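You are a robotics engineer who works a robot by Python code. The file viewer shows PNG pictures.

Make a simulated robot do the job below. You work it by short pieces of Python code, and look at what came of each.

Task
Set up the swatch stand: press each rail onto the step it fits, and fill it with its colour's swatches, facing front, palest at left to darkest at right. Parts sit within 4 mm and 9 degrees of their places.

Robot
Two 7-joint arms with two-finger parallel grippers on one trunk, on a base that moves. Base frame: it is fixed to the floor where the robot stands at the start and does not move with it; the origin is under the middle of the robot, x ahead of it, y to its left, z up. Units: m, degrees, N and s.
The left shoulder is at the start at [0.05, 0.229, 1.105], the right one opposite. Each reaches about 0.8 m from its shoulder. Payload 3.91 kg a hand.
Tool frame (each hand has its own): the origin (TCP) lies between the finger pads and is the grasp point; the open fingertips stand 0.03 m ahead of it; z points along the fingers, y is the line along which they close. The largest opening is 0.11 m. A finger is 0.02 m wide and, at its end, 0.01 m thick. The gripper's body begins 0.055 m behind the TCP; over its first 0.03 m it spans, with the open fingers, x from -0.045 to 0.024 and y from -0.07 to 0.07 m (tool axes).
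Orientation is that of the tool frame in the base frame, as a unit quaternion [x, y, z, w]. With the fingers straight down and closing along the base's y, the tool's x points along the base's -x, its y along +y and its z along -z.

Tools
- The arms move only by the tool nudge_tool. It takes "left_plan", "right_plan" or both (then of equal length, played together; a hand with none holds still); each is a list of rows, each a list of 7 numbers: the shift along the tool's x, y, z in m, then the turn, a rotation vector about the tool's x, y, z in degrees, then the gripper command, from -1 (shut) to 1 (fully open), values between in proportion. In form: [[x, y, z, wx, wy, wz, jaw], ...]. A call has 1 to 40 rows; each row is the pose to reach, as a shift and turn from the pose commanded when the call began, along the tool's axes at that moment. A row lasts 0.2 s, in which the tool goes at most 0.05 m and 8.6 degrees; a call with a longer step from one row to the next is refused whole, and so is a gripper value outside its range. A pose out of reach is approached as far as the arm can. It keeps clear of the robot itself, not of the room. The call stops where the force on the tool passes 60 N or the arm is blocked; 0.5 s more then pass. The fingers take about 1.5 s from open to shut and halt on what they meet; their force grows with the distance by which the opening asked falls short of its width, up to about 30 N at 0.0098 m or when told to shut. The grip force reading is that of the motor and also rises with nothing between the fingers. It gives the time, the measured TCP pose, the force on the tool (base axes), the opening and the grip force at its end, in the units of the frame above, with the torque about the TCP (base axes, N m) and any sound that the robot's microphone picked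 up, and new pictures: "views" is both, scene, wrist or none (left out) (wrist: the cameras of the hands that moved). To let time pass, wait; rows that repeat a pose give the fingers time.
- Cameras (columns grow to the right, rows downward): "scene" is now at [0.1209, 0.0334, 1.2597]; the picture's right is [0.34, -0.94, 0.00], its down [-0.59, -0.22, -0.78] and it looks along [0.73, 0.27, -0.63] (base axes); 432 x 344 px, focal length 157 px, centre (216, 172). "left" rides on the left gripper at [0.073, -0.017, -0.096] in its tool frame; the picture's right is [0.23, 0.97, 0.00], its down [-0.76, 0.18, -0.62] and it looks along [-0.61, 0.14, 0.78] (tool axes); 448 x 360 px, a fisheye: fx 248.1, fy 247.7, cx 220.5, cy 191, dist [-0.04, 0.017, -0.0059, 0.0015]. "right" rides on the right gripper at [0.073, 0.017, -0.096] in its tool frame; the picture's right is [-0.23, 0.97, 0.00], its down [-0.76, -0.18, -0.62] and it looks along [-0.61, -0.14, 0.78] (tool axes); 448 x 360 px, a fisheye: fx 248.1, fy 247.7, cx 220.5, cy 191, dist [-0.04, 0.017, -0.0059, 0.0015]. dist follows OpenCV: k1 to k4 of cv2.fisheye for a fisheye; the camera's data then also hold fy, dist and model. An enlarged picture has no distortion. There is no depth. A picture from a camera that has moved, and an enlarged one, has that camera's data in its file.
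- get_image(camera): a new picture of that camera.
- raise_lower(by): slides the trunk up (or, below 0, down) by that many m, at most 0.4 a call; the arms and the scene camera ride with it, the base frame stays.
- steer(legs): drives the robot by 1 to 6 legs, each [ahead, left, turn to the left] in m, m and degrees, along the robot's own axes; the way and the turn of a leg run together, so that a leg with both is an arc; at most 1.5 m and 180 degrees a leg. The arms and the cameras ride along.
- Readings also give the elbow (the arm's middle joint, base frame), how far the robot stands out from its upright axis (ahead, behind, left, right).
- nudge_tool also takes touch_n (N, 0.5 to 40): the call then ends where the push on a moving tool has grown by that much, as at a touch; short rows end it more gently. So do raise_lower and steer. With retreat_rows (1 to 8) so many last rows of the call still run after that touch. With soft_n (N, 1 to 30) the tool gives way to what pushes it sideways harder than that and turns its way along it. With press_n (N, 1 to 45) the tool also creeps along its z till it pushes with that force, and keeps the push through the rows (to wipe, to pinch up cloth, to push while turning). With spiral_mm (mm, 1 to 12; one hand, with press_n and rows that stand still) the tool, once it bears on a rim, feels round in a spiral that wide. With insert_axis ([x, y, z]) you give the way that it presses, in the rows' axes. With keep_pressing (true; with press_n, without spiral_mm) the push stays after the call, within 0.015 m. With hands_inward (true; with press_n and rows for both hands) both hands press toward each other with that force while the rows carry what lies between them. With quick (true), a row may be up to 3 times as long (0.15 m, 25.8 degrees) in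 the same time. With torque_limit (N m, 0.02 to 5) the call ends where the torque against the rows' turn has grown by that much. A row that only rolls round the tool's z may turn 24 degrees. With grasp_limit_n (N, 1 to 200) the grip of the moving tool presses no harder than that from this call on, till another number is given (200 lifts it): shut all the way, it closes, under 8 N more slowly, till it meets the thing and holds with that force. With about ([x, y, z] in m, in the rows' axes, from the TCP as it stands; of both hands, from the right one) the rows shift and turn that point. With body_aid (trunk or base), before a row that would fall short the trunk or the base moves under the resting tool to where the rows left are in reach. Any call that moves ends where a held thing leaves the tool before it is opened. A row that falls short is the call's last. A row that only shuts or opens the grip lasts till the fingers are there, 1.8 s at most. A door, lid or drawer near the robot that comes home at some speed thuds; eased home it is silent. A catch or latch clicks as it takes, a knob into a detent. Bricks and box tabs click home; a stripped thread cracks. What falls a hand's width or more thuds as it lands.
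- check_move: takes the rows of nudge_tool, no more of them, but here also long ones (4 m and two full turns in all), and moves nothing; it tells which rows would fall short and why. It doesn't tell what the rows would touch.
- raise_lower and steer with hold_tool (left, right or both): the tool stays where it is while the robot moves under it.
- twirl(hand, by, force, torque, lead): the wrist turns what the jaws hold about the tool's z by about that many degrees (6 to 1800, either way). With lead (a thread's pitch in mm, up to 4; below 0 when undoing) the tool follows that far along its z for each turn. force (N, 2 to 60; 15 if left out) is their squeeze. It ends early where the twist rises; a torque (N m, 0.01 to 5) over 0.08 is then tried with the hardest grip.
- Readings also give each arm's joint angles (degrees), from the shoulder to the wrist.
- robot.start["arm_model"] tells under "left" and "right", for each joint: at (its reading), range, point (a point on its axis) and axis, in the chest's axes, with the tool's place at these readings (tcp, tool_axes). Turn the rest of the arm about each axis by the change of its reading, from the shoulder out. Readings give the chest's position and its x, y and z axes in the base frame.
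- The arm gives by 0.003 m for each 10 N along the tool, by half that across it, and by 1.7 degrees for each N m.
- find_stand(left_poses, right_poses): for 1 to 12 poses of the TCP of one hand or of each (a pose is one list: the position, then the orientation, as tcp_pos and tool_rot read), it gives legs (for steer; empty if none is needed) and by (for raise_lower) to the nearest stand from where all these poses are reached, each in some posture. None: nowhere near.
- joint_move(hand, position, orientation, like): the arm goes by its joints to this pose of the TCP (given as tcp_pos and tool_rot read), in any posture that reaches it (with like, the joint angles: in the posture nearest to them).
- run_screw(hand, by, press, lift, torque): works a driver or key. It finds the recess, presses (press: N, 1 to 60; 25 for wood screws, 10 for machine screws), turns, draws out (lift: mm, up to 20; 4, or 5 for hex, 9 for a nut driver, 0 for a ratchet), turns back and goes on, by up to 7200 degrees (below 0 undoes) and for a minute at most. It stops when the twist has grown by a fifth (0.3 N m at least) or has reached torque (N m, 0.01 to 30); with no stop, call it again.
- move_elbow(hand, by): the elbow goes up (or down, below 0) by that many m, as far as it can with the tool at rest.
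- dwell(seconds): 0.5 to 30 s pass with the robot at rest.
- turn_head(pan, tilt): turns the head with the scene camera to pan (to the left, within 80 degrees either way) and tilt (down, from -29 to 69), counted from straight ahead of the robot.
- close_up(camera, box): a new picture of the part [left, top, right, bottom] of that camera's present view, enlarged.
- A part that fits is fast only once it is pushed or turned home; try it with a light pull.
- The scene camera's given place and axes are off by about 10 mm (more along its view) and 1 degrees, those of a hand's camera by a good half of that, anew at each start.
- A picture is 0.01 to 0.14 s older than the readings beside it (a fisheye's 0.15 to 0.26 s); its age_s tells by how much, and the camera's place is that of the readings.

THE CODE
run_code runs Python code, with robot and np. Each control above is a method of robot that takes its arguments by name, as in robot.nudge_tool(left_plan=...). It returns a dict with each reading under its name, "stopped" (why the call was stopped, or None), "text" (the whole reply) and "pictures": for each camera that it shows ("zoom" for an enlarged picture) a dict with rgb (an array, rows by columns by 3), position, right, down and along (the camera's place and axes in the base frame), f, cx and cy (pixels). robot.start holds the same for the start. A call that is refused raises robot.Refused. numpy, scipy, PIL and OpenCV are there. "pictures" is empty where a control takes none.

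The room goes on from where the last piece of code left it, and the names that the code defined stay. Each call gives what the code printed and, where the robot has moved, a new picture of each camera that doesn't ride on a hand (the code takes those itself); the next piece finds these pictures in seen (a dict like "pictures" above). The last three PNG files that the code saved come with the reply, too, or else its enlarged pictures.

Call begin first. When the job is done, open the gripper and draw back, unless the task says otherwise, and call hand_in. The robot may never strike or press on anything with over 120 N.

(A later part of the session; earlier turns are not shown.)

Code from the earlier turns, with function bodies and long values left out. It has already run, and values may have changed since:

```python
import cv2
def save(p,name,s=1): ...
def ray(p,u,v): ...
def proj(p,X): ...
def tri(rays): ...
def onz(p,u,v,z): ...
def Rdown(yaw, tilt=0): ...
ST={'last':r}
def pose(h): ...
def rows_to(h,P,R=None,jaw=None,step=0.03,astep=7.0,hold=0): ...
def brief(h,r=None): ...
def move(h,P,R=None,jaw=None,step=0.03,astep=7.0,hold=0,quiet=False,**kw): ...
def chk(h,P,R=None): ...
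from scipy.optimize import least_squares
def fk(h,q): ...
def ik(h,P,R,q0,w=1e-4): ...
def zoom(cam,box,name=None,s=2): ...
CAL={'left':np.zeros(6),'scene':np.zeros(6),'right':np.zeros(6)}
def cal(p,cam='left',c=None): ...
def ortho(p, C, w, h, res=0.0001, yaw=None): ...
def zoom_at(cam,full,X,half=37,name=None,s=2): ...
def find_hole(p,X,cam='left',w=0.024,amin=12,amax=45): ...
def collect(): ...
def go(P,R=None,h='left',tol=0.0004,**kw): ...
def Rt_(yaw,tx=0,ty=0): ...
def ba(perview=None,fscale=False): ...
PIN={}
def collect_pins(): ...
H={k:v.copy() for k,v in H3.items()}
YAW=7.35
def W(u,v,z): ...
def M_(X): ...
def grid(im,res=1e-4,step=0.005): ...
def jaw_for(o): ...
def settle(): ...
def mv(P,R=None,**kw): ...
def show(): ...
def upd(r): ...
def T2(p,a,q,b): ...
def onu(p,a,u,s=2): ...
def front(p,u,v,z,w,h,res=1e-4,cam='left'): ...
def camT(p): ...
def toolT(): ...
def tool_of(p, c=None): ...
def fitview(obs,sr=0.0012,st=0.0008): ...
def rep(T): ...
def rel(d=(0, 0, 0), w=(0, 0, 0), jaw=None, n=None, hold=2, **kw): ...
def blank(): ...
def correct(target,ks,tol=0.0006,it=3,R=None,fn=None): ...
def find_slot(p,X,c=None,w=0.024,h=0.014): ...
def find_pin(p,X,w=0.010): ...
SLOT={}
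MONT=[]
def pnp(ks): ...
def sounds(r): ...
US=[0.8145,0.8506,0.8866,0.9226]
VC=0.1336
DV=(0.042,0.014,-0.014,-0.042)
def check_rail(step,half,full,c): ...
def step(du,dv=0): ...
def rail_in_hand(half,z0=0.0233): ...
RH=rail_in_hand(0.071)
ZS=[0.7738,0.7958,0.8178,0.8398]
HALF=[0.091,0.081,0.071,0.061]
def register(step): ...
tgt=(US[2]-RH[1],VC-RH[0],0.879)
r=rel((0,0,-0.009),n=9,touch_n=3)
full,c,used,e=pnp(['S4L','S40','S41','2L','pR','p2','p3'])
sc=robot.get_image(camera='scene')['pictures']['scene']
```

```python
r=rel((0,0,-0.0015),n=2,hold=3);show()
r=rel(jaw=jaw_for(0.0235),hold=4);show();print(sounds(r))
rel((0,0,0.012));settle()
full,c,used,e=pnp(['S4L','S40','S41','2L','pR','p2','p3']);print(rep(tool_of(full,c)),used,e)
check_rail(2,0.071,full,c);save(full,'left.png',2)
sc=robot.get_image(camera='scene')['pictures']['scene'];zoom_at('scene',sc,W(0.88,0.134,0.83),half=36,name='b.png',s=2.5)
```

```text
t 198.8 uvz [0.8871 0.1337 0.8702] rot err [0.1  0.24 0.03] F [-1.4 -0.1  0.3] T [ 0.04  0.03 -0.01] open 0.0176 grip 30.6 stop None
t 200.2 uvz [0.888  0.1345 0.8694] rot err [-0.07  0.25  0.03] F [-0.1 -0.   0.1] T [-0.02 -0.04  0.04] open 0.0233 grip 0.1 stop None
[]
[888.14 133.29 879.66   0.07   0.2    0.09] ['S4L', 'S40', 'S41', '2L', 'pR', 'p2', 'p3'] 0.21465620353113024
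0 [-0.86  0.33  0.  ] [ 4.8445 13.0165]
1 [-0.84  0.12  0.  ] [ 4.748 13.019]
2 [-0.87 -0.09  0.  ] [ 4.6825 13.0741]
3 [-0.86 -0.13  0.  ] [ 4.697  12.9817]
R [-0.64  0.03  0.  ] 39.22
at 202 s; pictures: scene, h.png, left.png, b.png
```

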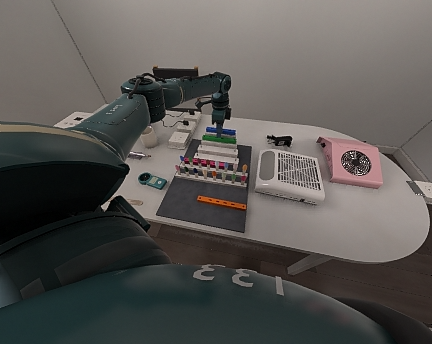

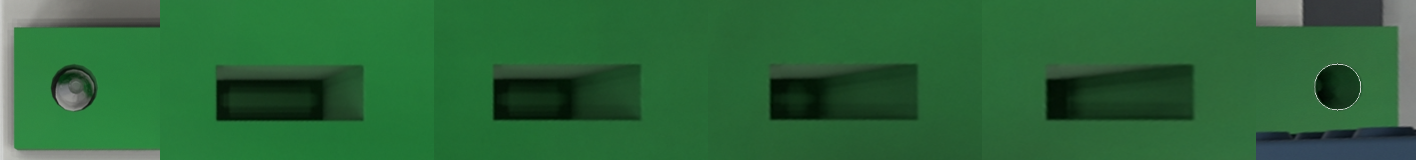

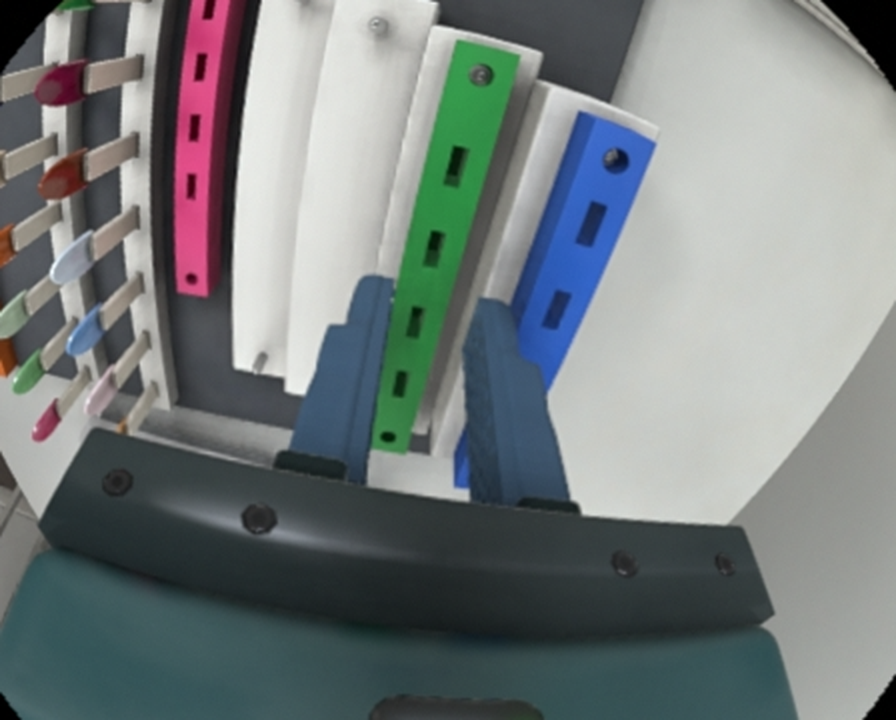

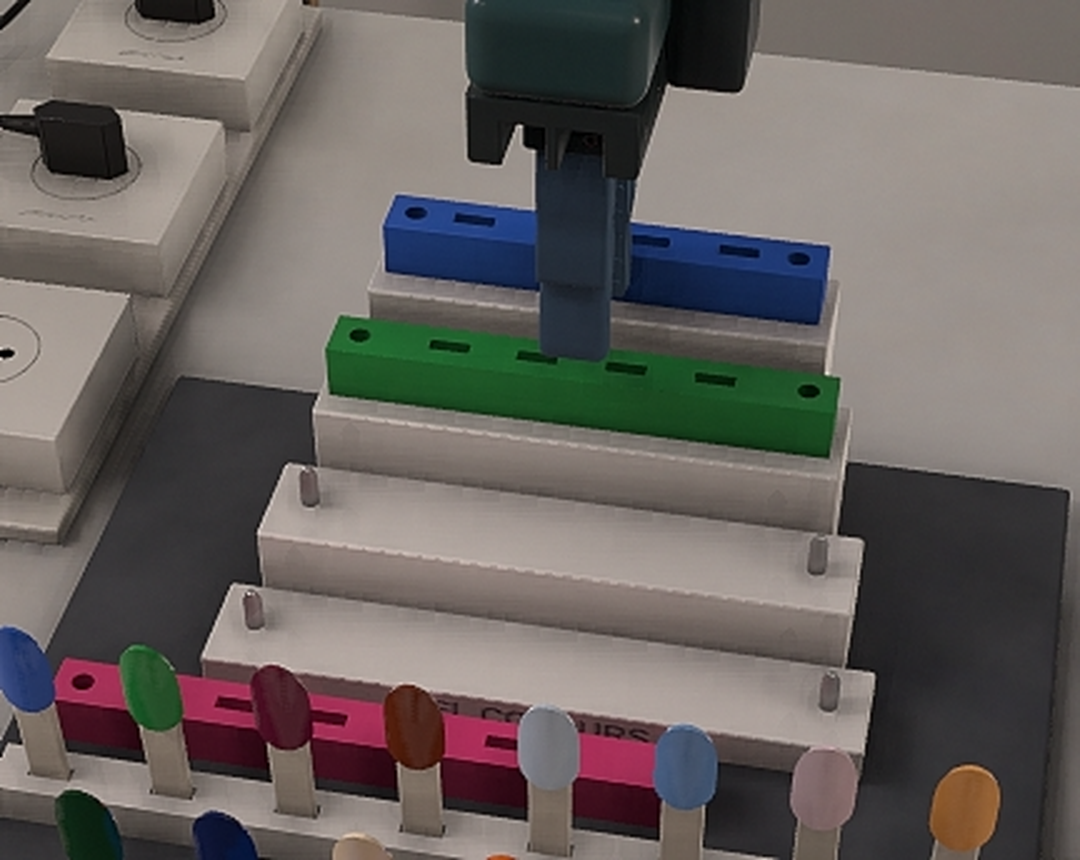

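```python
def press_rail(fmax=12):
    heard=[]
    for i in range(14):
        r=rel((0,0,-0.0015),n=1,hold=3);show();s=sounds(r);heard+=s
        if s: print(s)
        if ST['last'].get('left_mean force',ST['last']['left_force'])[2]>fmax: break
    return heard
r=rel(jaw=-1,hold=2)
rel((-0.0015,0,-0.011),n=5,touch_n=3);show()
press_rail()
r=rel((0,0,0.02),n=4);settle();print(sounds(r))
rel(jaw=jaw_for(0.05),hold=4)
full,c,used,e=pnp(['S4L','S40','S41','2L','pR','p2','p3']);print(rep(tool_of(full,c)),used,e)
check_rail(2,0.071,full,c);save(full,'left.png',2)
```

```text
t 204.5 uvz [0.8872 0.1329 0.8705] rot err [0.1  0.24 0.03] F [ 0.2  0.2 -0.2] T [-0.01 -0.01  0.01] open 0.0001 grip 21.2 stop None
t 205.4 uvz [0.8865 0.1333 0.8694] rot err [0.1  0.24 0.03] F [ 0.1 -0.   0. ] T [-0.02  0.   -0.03] open 0.0001 grip 21.0 stop None
t 206.3 uvz [0.8864 0.1321 0.8674] rot err [0.1  0.24 0.03] F [ 0.1 -0.3 -0.2] T [-0.01  0.    0.01] open 0.0001 grip 20.8 stop None
t 207.2 uvz [0.8868 0.1339 0.8653] rot err [0.1  0.24 0.03] F [ 0.2 -0.1  0.1] T [ 0.02  0.03 -0.04] open 0.0001 grip 20.7 stop None
t 208.1 uvz [0.8871 0.1336 0.865 ] rot err [0.01 0.16 0.03] F [ 0.7 -0.5  2. ] T [ 0.02 -0.09 -0.01] open 0.0001 grip 20.9 stop None
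['heard: snap']
t 209.0 uvz [0.8871 0.1336 0.865 ] rot err [0.01 0.16 0.03] F [-0.1  0.4  5.3] T [ 0.01 -0.02 -0.02] open 0.0001 grip 21.0 stop None
t 209.9 uvz [0.887  0.1336 0.865 ] rot err [ 0.08 -0.09  0.19] F [1.9 0.8 7.5] T [ 0.02 -0.01 -0.03] open 0.0001 grip 20.7 stop None
t 210.8 uvz [0.887  0.1336 0.865 ] rot err [ 0.08 -0.09  0.19] F [ 2.   1.1 10. ] T [ 0.03 -0.04  0.03] open 0.0001 grip 21.0 stop None
t 211.7 uvz [0.887  0.1337 0.865 ] rot err [ 0.08 -0.09  0.19] F [ 1.7  1.1 12.6] T [ 0.06 -0.01 -0.01] open 0.0001 grip 21.2 stop None
[]
[882.79 132.36 876.53  -0.16   0.51  -0.1 ] ['S4L', 'S40', '2L', 'pR', 'p2', 'p3'] 2.4798074550620073
L [-0.52 -2.27  0.  ] 34.74
0 [ 0.54 -1.8   0.  ] [ 4.8784 12.9864]
1 [ 1.76 -1.59  0.  ] [ 4.9033 12.9982]
R [ 5.51 -0.93  0.  ] 39.36
at 216 s; pictures: scene, h.png, left.png
```

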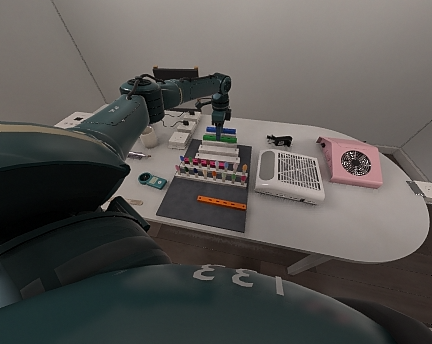

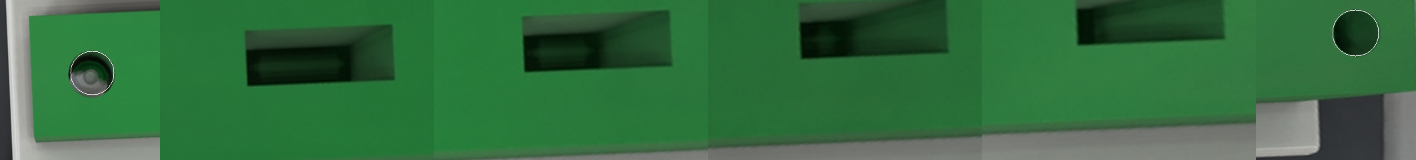

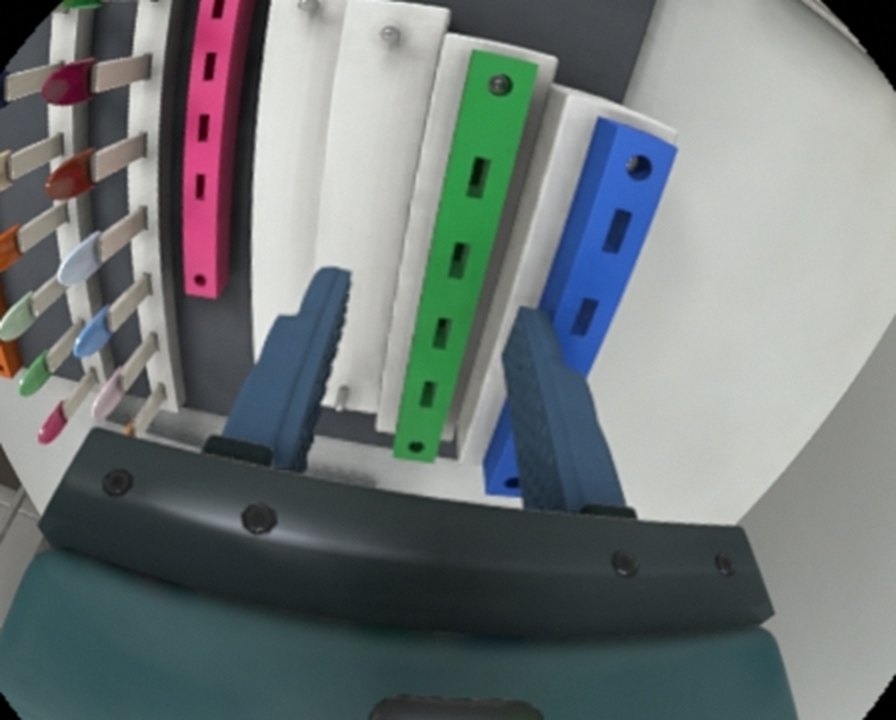

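```python
show()
rel(jaw=jaw_for(0.02),hold=3);show()
rel((0,0,0.05));mv(W(0.86,0.125,0.94),jaw=jaw_for(0.02));rel(jaw=1,hold=5);settle();show()
full=robot.get_image(camera='left')['pictures']['left'];save(full,'left.png',2)
sc=robot.get_image(camera='scene')['pictures']['scene'];zoom_at('scene',sc,W(0.88,0.134,0.83),half=36,name='b.png',s=2.5)
```

```text
t 215.6 uvz [0.8842 0.1325 0.8786] rot err [-0.04  0.57 -0.29] F [-4.2 -0.1  1.1] T [-0.01  0.11 -0.1 ] open 0.0488 grip 0.2 stop None
t 217.0 uvz [0.8856 0.1333 0.8783] rot err [0.09 0.08 0.19] F [-1.  -0.3  0.3] T [-0.    0.05 -0.01] open 0.02 grip 0.1 stop None
t 222.6 uvz [0.8606 0.1246 0.9378] rot err [ 0.09  0.08 -0.29] F [-0.1  0.2  0.1] T [-0.02  0.   -0.03] open 0.1102 grip 0.0 stop None
at 223 s; pictures: scene, left.png, b.png
```

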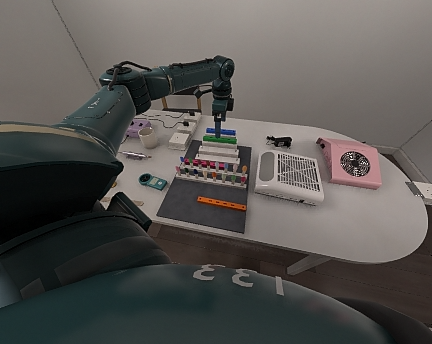

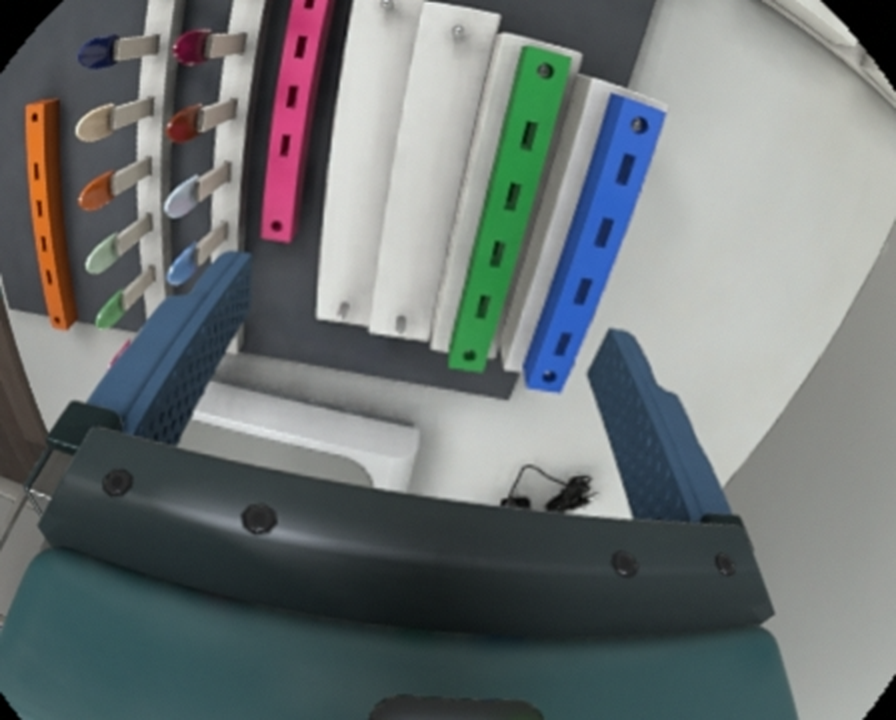

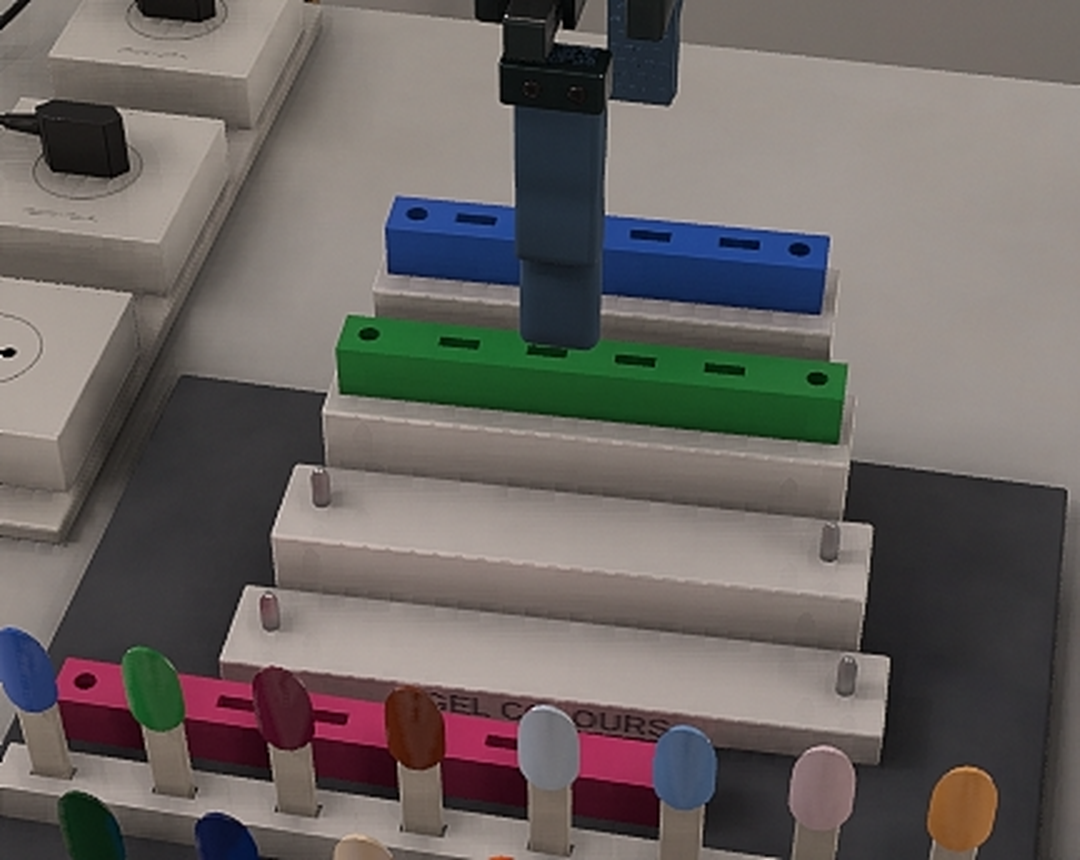

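```python
SP=np.array([0.003,-0.0015,2.4])  # du,dv,dyaw about the stand's middle
SC=np.array([0.8686,VC])
def SM(u,v,z,sp=None):
    sp=SP if sp is None else sp;a=np.radians(sp[2]);c_,s_=np.cos(a),np.sin(a);du,dv=u-SC[0],v-SC[1]
    return np.array([SC[0]+sp[0]+c_*du-s_*dv,SC[1]+sp[1]+s_*du+c_*dv,z])
def SW(u,v,z,sp=None): return W(*SM(u,v,z,sp))
def toS(X):
    m=M_(X);a=np.radians(SP[2]);c_,s_=np.cos(a),np.sin(a);du,dv=m[0]-SC[0]-SP[0],m[1]-SC[1]-SP[1]
    return np.array([SC[0]+c_*du+s_*dv,SC[1]-s_*du+c_*dv,m[2]])
LOC={}
for s in range(4):
    for side,sg in (('L',1),('R',-1)):
        LOC['%d%s'%(s+1,side)]=(US[s],VC+sg*HALF[s],ZS[s]+0.0143);LOC['S%d%s'%(s+1,side)]=(US[s],VC+sg*HALF[s],ZS[s]+0.018)
    for i,dv in enumerate(DV): LOC['S%d%d'%(s+1,i)]=(US[s],VC+dv,ZS[s]+0.018)
def set_stand(sp):
    global SP,RS
    SP=np.array(sp);RS=Rdown(90+YAW+SP[2])
    for k,l in LOC.items():
        if k[-1] in 'LR': H[k]=SW(*l)
        else: SLOT[k]=SW(*l)
set_stand(SP)
def observe(ks,full=None):
    full=full or robot.get_image(camera='left')['pictures']['left'];obs=[];MONT.clear()
    for k in ks:
        X=SLOT[k] if k in SLOT else H[k]
        z=zoom_at('left',full,X)
        if z is None: continue
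        res,im=(find_slot if k in SLOT else find_pin if k in PIN else find_hole)(z,X)
        MONT.append(cv2.resize(im,(int(im.shape[1]*100/im.shape[0]),100)))
        if res is not None: obs.append((z,res[0],k))
    return full,obs
def fit_stand(ks):
    full,obs=observe(ks)
    def f(x):
        res=[]
        for z,uv,k in obs:
            X=SW(*LOC[k],sp=x[6:9]) if k in LOC else SLOT[k] if k in SLOT else H[k]
            o,d=ray(cal(z,c=CAL['left']+x[:6]),*uv);v=X-o;res.append((v-d*(v@d))/1e-4)
        return np.r_[np.concatenate(res),x[:3]/0.0012,x[3:6]/0.0008]
    s=least_squares(f,np.r_[np.zeros(6),SP],x_scale=[1e-3]*8+[0.1],loss='soft_l1',f_scale=2)
    for (z,uv,k),r in zip(obs,s.fun[:-6].reshape(-1,3)): print(k,(M_(r)*0.1).round(2),end='; ')
    print('\nview',np.degrees(s.x[:3]).round(2),(s.x[3:6]*1e3).round(2),'stand',s.x[6:]);set_stand(s.x[6:])
fit_stand(['S3L','S30','S31','S32','S33','S3R','S4L','S40','S41','S42','S43','S4R','2L','pR','p1','p2','p3','oL','oR'])
```

```text
S3L [-0.3  -0.06 -0.06]; S30 [-0.18  0.09 -0.05]; S31 [-0.15  0.24 -0.1 ]; S32 [-0.14  0.32 -0.16]; S33 [-0.08  0.35 -0.21]; S3R [-0.12  0.36 -0.27]; S4L [ 0.15 -0.36  0.07]; S40 [ 0.25 -0.35  0.15]; S41 [ 0.2  -0.19  0.14]; S42 [ 0.24 -0.12  0.16]; S43 [ 0.21 -0.07  0.14]; S4R [0.23 0.03 0.09]; 2L [-0.18 -0.09 -0.01]; pR [-0.05  0.08 -0.02]; p1 [ 0.05 -0.07 -0.01]; p2 [-0.    0.01 -0.  ]; p3 [-0.01  0.    0.  ]; oL [ 0.05  0.03 -0.06]; oR [-0.05 -0.06  0.09]; 
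view [ 0.17 -0.08  0.01] [ 0.33 -0.17  0.88] stand [ 0.0037 -0.0027  2.366 ]
at 223 s; pictures: 687_zoom.png, 688_zoom.png, 689_zoom.png
```

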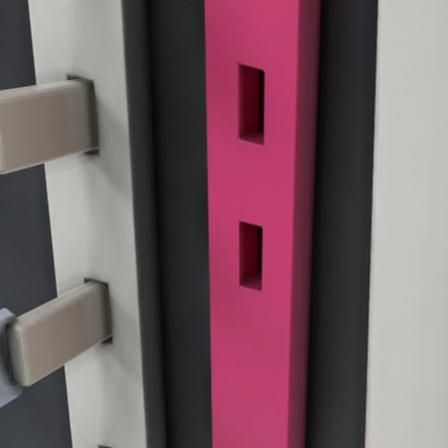

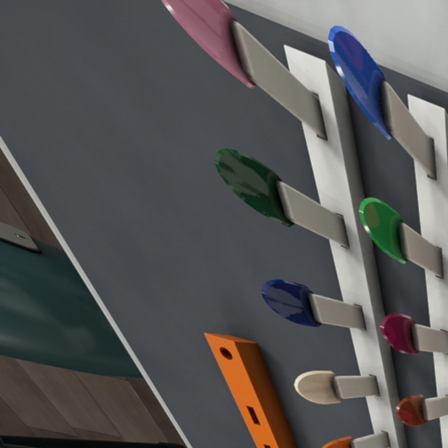

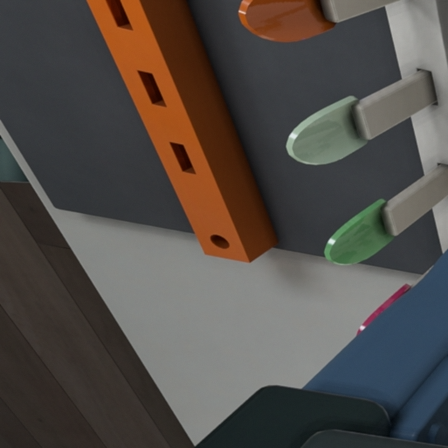

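```python
RO=Rdown(90+6.40);oc=M_((H['oL']+H['oR'])/2);print(oc)
mv(W(0.72,0.10,0.93),jaw=jaw_for(0.026));mv(W(oc[0],oc[1],0.92),RO);mv(W(oc[0],oc[1],0.815),RO);show()
full,c=correct((oc[0],oc[1],0.812),['oL','o0','o1','o2','o3'],R=RO,tol=0.0007)
rel((0,0,-0.0103),n=4,touch_n=3);settle();show()
full,c,used,e=pnp(['oL','o0','o1','o2','o3']);print(rep(tool_of(full,c)),used,e);save(full,'left.png',2)
```

```text
[0.5873 0.0683 0.7787]
t 229.4 uvz [0.5871 0.0701 0.8152] rot err [ 0.15 -0.17 -1.19] F [ 0.3 -0.5 -0. ] T [0.03 0.03 0.01] open 0.026 grip 0.1 stop None
 err mm [ 0.03 -1.19 -2.22] deg [-0.01  0.18  0.3 ] ['oL', 'o0', 'o1', 'o2', 'o3'] 0.03
 err mm [ 0.34  0.9  -0.3 ] deg [ 0.07 -0.3  -0.26] ['oL', 'o0', 'o1', 'o2', 'o3'] 0.06
 err mm [-0.77 -0.46  0.07] deg [ 0.08 -0.06 -0.  ] ['oL', 'o0', 'o1', 'o2', 'o3'] 0.02
 err mm [ 0.28 -0.25  0.01] deg [-0.03 -0.02  0.02] ['oL', 'o0', 'o1', 'o2', 'o3'] 0.06
t 236.2 uvz [0.587  0.0671 0.8021] rot err [-0.08  0.09 -1.03] F [-0.1  0.2 -0.2] T [ 0.04 -0.03 -0.02] open 0.026 grip 0.1 stop None
[587.96  67.46 802.37   0.07   0.07  -0.96] ['oL', 'o0', 'o1', 'o2', 'o3'] 0.037552322120576465
at 236 s; pictures: scene, left.png
```

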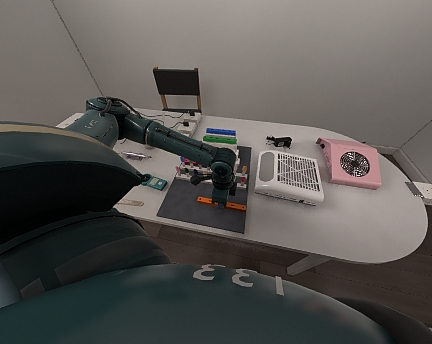

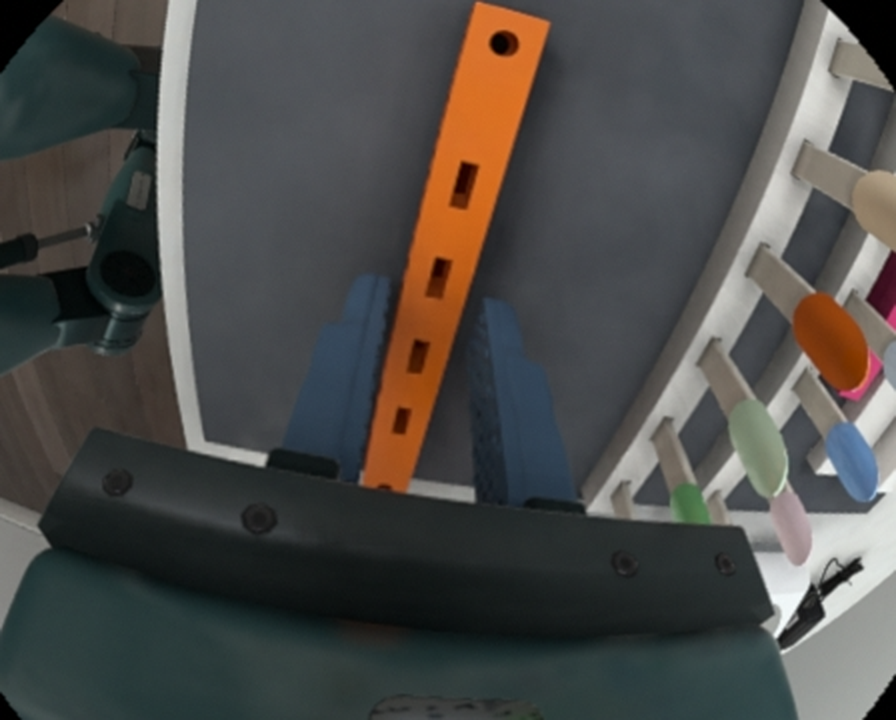

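```python
r=rel(jaw=-1,hold=3);show()
rel((0,0,0.015),n=3);settle();show()
RH=rail_in_hand(0.081)
assert abs(RH[2]-0.0237)<0.002 and abs(RH[4])<0.02
def hover_rail(step,ks):
    global tgt
    tgt=SM(US[step]-RH[1],VC-RH[0],ZS[step]+0.0143+0.018+RH[2]+0.005)
    mv(W(tgt[0],tgt[1],0.925),RS);mv(W(tgt[0],tgt[1],tgt[2]+0.006),RS);show()
    full,c=correct(tgt,ks,tol=0.0007,R=RS);save(np.hstack(MONT),'h.png');save(full,'left.png',2)
rel((0,0,0.115))
KS=['S3L','S30','S31','S4L','S40','S41','1L']
hover_rail(1,KS)
```

```text
t 237.6 uvz [0.587  0.0671 0.8021] rot err [-0.08  0.09 -1.03] F [0.  0.  0.2] T [-0.01  0.    0.06] open 0.0176 grip 30.1 stop None
t 239.5 uvz [0.5887 0.068  0.8161] rot err [-0.08  0.09 -1.03] F [ 0.1  0.  -0.7] T [-0.   -0.01  0.04] open 0.0176 grip 30.4 stop None
rail top centre in tool mm [ 0.77  0.03 23.3 ] yaw,pitch deg [0.04 0.05] ['L', '0', '1', '2', '3'] 2.0
t 246.1 uvz [0.8554 0.1305 0.8626] rot err [ 0.23 -0.26  2.47] F [ 0.1  0.3 -0.4] T [ 0.02 -0.02  0.  ] open 0.0176 grip 30.0 stop None
 err mm [-0.46  0.86 -6.24] deg [-0.26  0.31 -0.09] ['S3L', 'S30', 'S31', 'S4L', 'S40', 'S41'] 0.5
 err mm [-0.58  0.04 -0.26] deg [ 0.24 -0.02  0.4 ] ['S3L', 'S30', 'S31', 'S4L', 'S40', 'S41'] 0.44
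 err mm [ 0.38  0.1  -0.21] deg [ 0.3  -0.23 -0.03] ['S3L', 'S30', 'S31', 'S4L', 'S40', 'S41'] 0.47
 err mm [-0.18 -0.32 -0.29] deg [-0.23 -0.24 -0.06] ['S3L', 'S30', 'S31', 'S4L', 'S40', 'S41'] 0.45
at 251 s; pictures: scene, h.png, left.png
```

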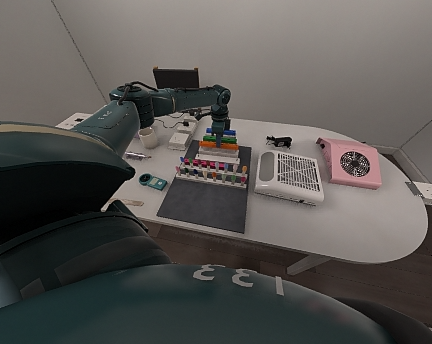

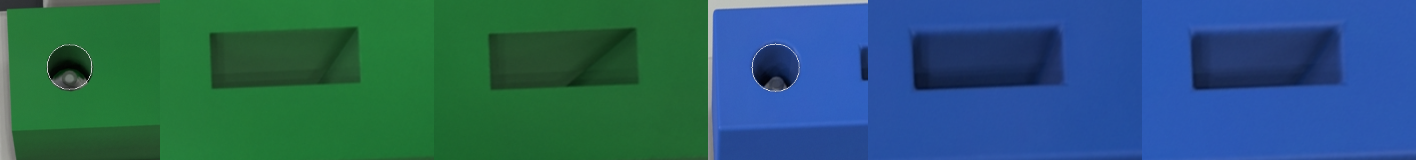

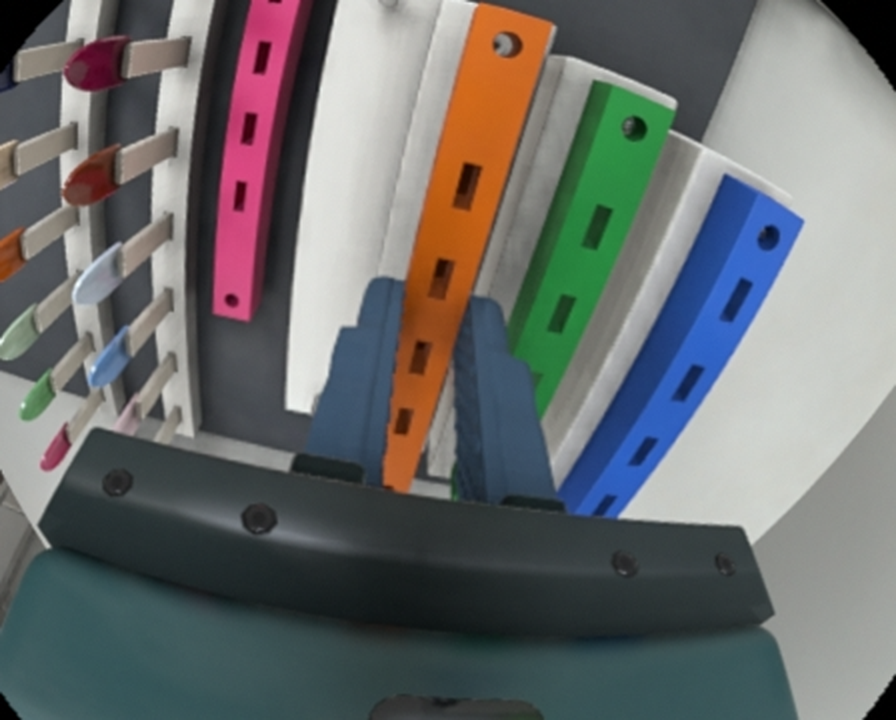

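```python
r=rel((0,0,-0.0095),n=9,touch_n=2.5);print(sounds(r));settle();show()
full,c,used,e=pnp(KS);print(rep(tool_of(full,c)),tgt,used,e)
zoom_at('left',full,H['2L']+[0,0,0.01],name='a.png')
sc=robot.get_image(camera='scene')['pictures']['scene'];zoom_at('scene',sc,W(0.86,0.134,0.82),half=36,name='b.png',s=2.5)
```

```text
[]
t 254.0 uvz [0.8529 0.1296 0.8478] rot err [0.18 0.31 2.47] F [-0.   0.2 -0.5] T [-0.01 -0.01  0.  ] open 0.0176 grip 29.6 stop None
[853.85 129.63 848.03   0.21   0.19   2.46] [0.8543 0.1294 0.8564] ['S3L', 'S30', 'S31', 'S4L', 'S40', 'S41'] 0.45228961740261675
at 254 s; pictures: scene, a.png, b.png
```

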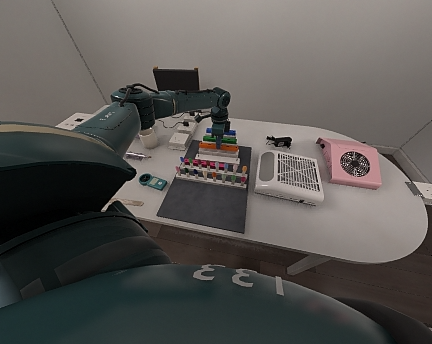

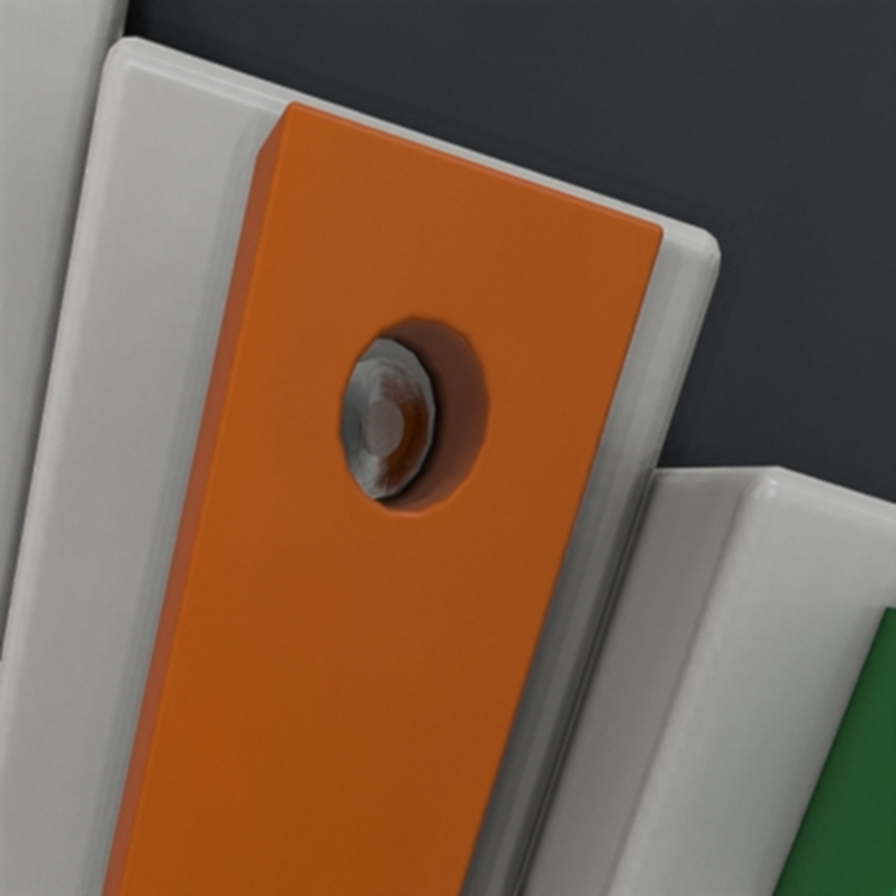

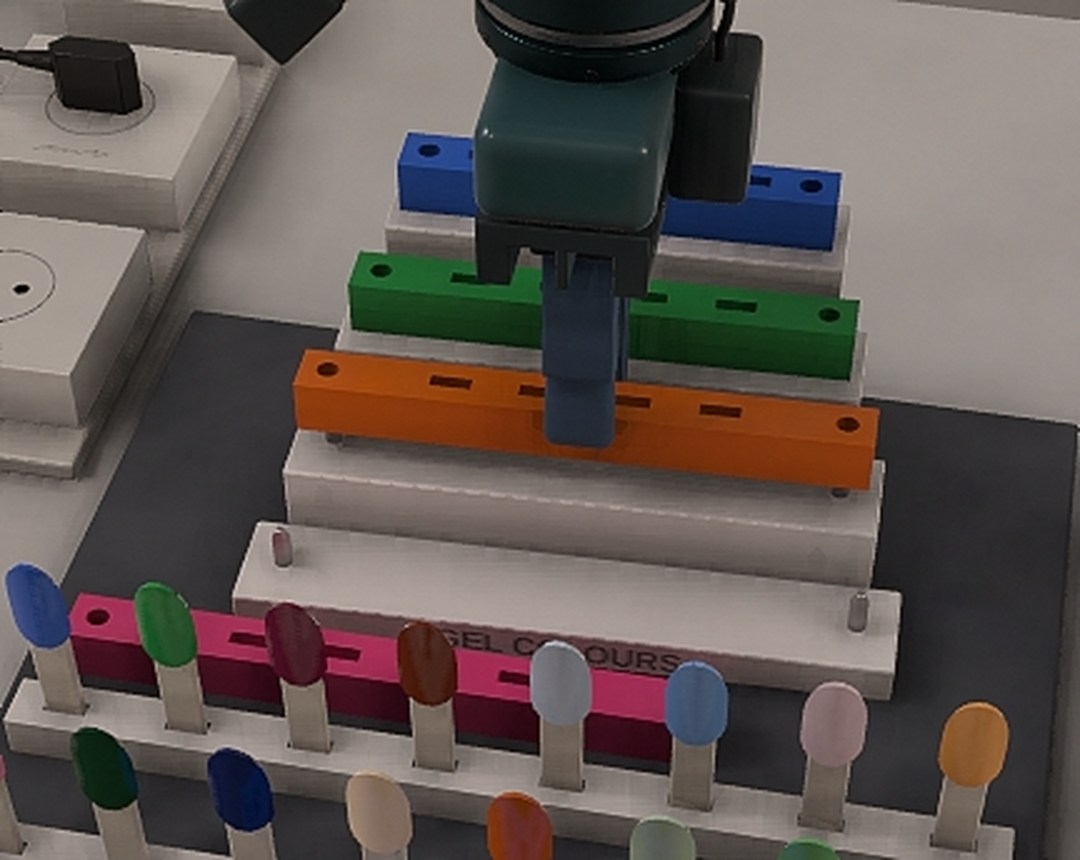

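```python
r=rel((0,0,-0.001),n=1,hold=3);show()
r=rel(jaw=jaw_for(0.0235),hold=4);show();print(sounds(r))
rel((0,0,0.005));settle()
full=robot.get_image(camera='left')['pictures']['left'];zoom_at('left',full,H['S2L'],name='a.png')
X=H['S2R'];res,im=find_hole(zoom_at('left',full,X),X);print(res and (M_(onz(cal(zoom_at('left',full,X)),*res[0],X[2]))-M_(X)))
sc=robot.get_image(camera='scene')['pictures']['scene'];zoom_at('scene',sc,W(0.86,0.134,0.82),half=36,name='b.png',s=2.5)
```

```text
t 254.9 uvz [0.8544 0.1299 0.8474] rot err [0.17 0.15 2.47] F [-0.1  0.5  0.8] T [ 0.05 -0.01  0.03] open 0.0176 grip 30.1 stop None
t 256.3 uvz [0.8543 0.1295 0.8473] rot err [0.17 0.15 2.47] F [-0.5 -0.4  1.7] T [-0.07 -0.05 -0.02] open 0.0233 grip 0.1 stop None
[]
[0.0002 0.0008 0.    ]
at 258 s; pictures: scene, a.png, b.png
```

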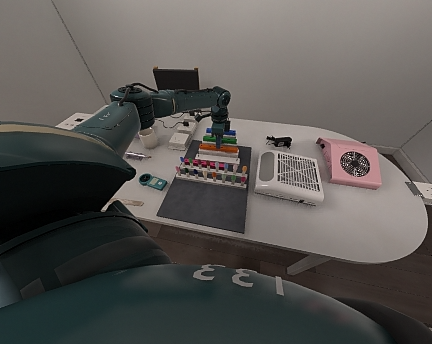

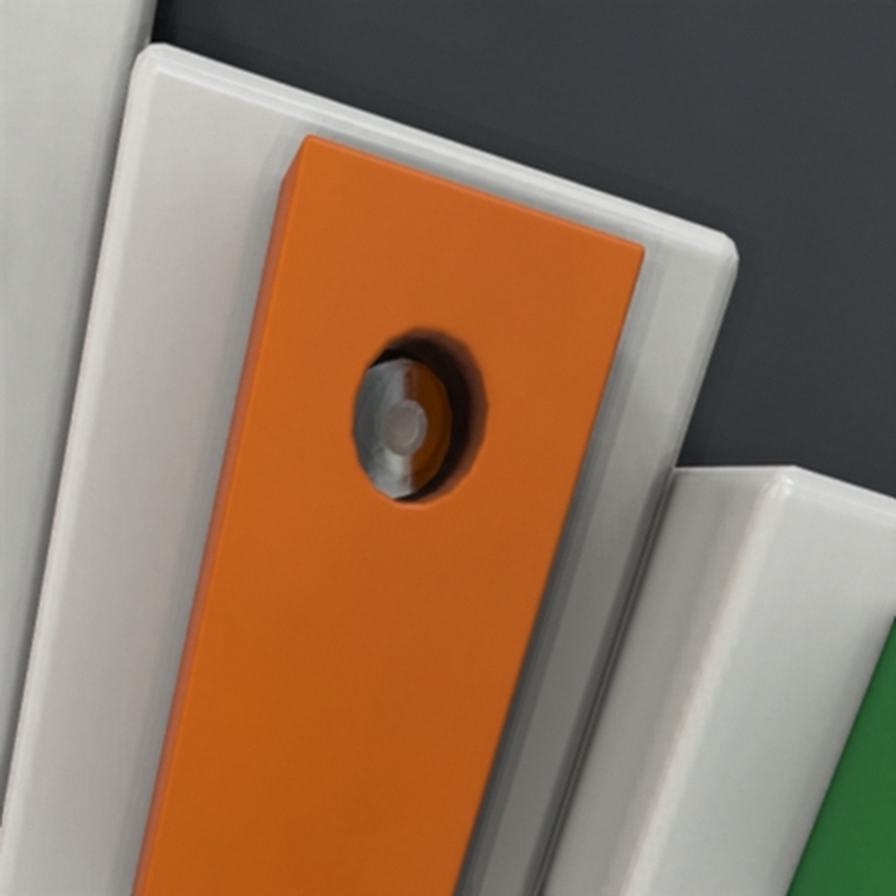

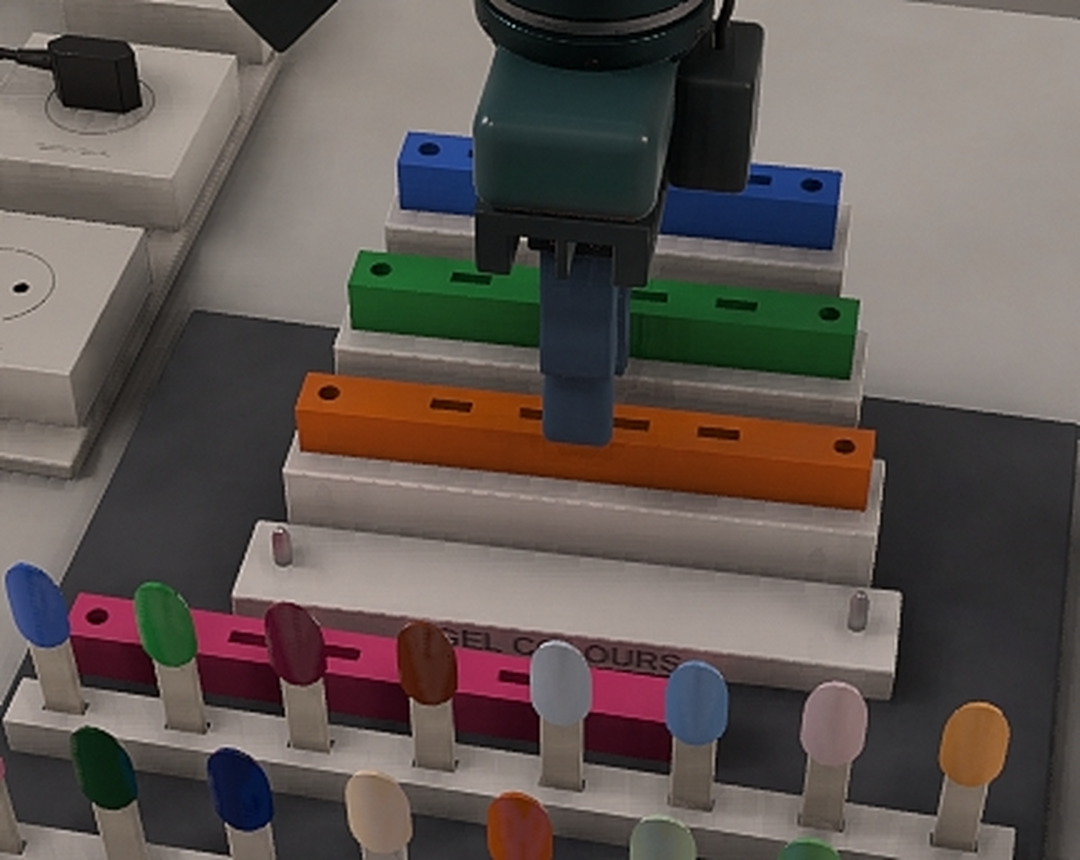

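```python
r=rel(jaw=-1,hold=2);show()
rel((0,0,-0.004),n=3,touch_n=3);show()
press_rail(10)
r=rel((0,0,0.02),n=4);print(sounds(r));mv(W(0.80,0.13,0.94));show()
rel(jaw=1,hold=4);settle()
fit_stand(['S2L','S20','S21','S22','S23','S2R','S3L','S30','S31','S32','S33','S3R','S4L','S40','S41','S42','pR','p0','p1','p2','p3'])
save(robot.get_image(camera='left')['pictures']['left'],'left.png',2)
```

```text
t 259.2 uvz [0.8548 0.1293 0.8501] rot err [0.33 0.14 2.47] F [-0.1  0.2 -0.1] T [-0.04  0.03  0.04] open 0.0 grip 20.5 stop None
t 260.4 uvz [0.8542 0.1299 0.8484] rot err [0.26 0.23 2.47] F [-0.3  0.7  0. ] T [-0.01  0.   -0.02] open 0.0 grip 20.7 stop None
t 261.3 uvz [0.8538 0.1296 0.8457] rot err [0.26 0.23 2.47] F [-0.1  0.1 -0. ] T [ 0.02 -0.03  0.02] open 0.0 grip 20.2 stop None
t 262.2 uvz [0.8539 0.1306 0.8457] rot err [0.1  0.24 2.47] F [ 0.1 -0.3  0. ] T [-0.01 -0.02  0.05] open 0.0 grip 20.7 stop None
t 263.1 uvz [0.8539 0.1287 0.8433] rot err [0.1  0.24 2.47] F [-0.1  0.1  0.3] T [-0.   -0.01  0.02] open 0.0 grip 20.4 stop None
['heard: snap']
t 264.0 uvz [0.8543 0.1288 0.8433] rot err [0.18 0.31 2.47] F [-1.9 -0.4  2.3] T [-0.01  0.06  0.  ] open 0.0 grip 20.7 stop None
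t 264.9 uvz [0.8543 0.1288 0.8433] rot err [0.02 0.32 2.47] F [-3.9  0.5  5.6] T [-0.    0.06 -0.02] open 0.0 grip 20.9 stop None
t 265.8 uvz [0.8542 0.1288 0.8433] rot err [0.01 0.16 2.47] F [-1.7  1.1  7.2] T [-0.02  0.06 -0.01] open 0.0 grip 20.4 stop None
t 266.7 uvz [0.8542 0.1288 0.8433] rot err [0.01 0.16 2.47] F [-2.7  1.3 10.8] T [0.03 0.05 0.  ] open 0.0 grip 20.4 stop None
[]
t 270.1 uvz [0.7994 0.1299 0.9393] rot err [ 0.15 -0.17  0.19] F [-0.1 -0.1  0.3] T [ 0.01  0.03 -0.02] open 0.0 grip 21.1 stop None
S2L [-0.05 -0.08 -0.02]; S20 [-0.02 -0.07  0.  ]; S21 [0.04 0.01 0.01]; S22 [0.04 0.02 0.  ]; S23 [-0.01  0.03 -0.02]; S2R [0.02 0.01 0.  ]; S3L [-0.34  0.02 -0.17]; S30 [-0.28  0.11 -0.16]; S31 [-0.19  0.17 -0.15]; S32 [-0.13  0.22 -0.16]; S33 [ 0.    0.19 -0.11]; S3R [ 0.07  0.2  -0.1 ]; S4L [ 0.15 -0.3   0.13]; S40 [ 0.2  -0.29  0.2 ]; S41 [ 0.22 -0.18  0.23]; S42 [ 0.28 -0.14  0.29]; pR [-0.01 -0.11  0.05]; p0 [0.09 0.1  0.  ]; p1 [ 0.03 -0.01 -0.  ]; p2 [-0.05  0.04 -0.  ]; p3 [-0.06 -0.04  0.01]; 
view [ 0.21 -0.02  0.07] [-0.95  0.91  1.06] stand [ 0.0037 -0.0028  2.4294]
at 274 s; pictures: scene, left.png
```

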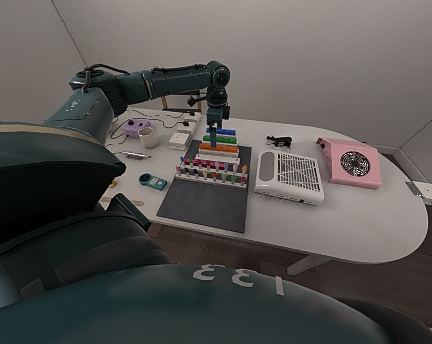

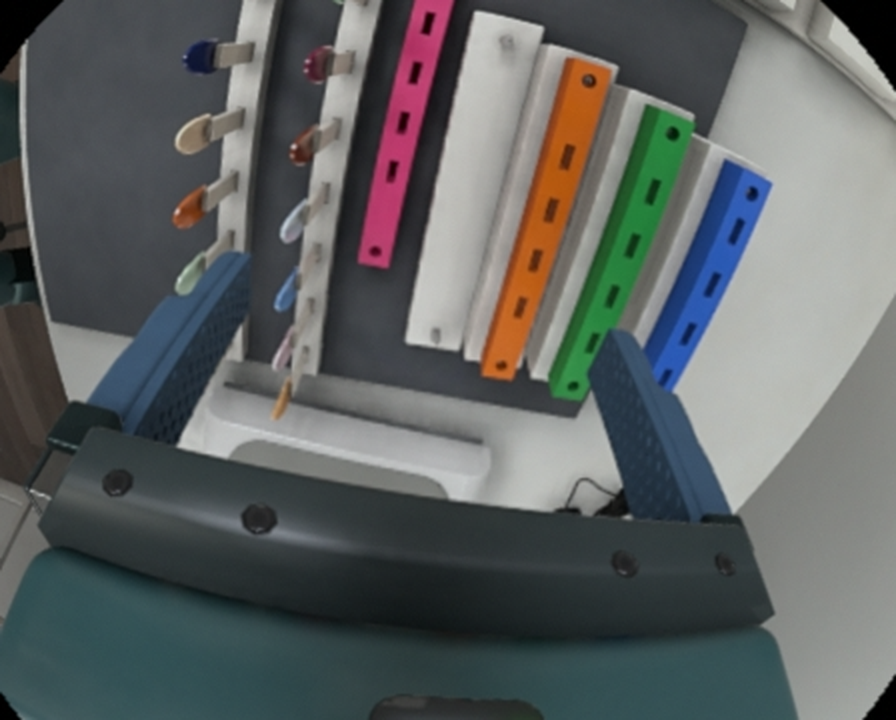

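```python
pc_=M_((H['pL']+H['pR'])/2);print(pc_)
mv(W(pc_[0],pc_[1],0.90),jaw=jaw_for(0.0235));rel(hold=3);show()
KP=['p0','p1','p2','S2L','S20','S21']
full,c=correct((pc_[0],pc_[1],0.88),KP,tol=0.001,it=1)
rel((0,0,-0.066),n=6,touch_n=3);settle();show()
full,c=correct((pc_[0],pc_[1],0.812),KP,tol=0.0007)
rel((0,0,-0.0103),n=5,touch_n=2.5);settle();show()
full,c,used,e=pnp(KP);print(rep(tool_of(full,c)),used,e);save(full,'left.png',2)
```

```text
[0.7753 0.1769 0.7785]
t 276.4 uvz [0.7753 0.1766 0.9   ] rot err [ 0.09  0.08 -0.13] F [ 0.1 -0.  -0. ] T [-0.01 -0.01  0.  ] open 0.024 grip 0.1 stop None
 err mm [  0.06   0.48 -20.26] deg [-0.05 -0.02  0.22] ['p0', 'p1', 'p2', 'S2L', 'S20', 'S21'] 0.11
 err mm [-0.06  0.8  -0.61] deg [-0.1   0.04  0.19] ['p0', 'p1', 'p2', 'S2L', 'S20', 'S21'] 0.15
t 281.9 uvz [0.7766 0.1773 0.8143] rot err [ 0.09  0.08 -0.29] F [-0.1  0.  -0.2] T [0. 0. 0.] open 0.024 grip 0.1 stop None
 err mm [-0.55  1.29 -1.87] deg [ 0.02 -0.03  0.21] ['p0', 'p1', 'p2', 'S2L', 'S20', 'S21'] 0.12
 err mm [-0.2  -0.69  0.07] deg [-0.05 -0.   -0.36] ['p0', 'p1', 'p2', 'S2L', 'S20', 'S21'] 0.16
 err mm [0.93 1.12 0.07] deg [-0.08 -0.04  0.13] ['p0', 'p1', 'p2', 'S2L', 'S20', 'S21'] 0.18
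 err mm [ 0.2  -0.09  0.05] deg [-0.01 -0.02  0.16] ['p0', 'p1', 'p2', 'S2L', 'S20', 'S21'] 0.13
t 288.8 uvz [0.7758 0.178  0.8034] rot err [ 0.16 -0.01 -0.22] F [ 0.1  0.2 -0.1] T [-0.02  0.    0.04] open 0.024 grip 0.0 stop None
[775.81 177.06 802.44   0.03   0.07  -0.17] ['p0', 'p1', 'p2', 'S2L', 'S20'] 0.11267211058922644
at 289 s; pictures: scene, left.png
```

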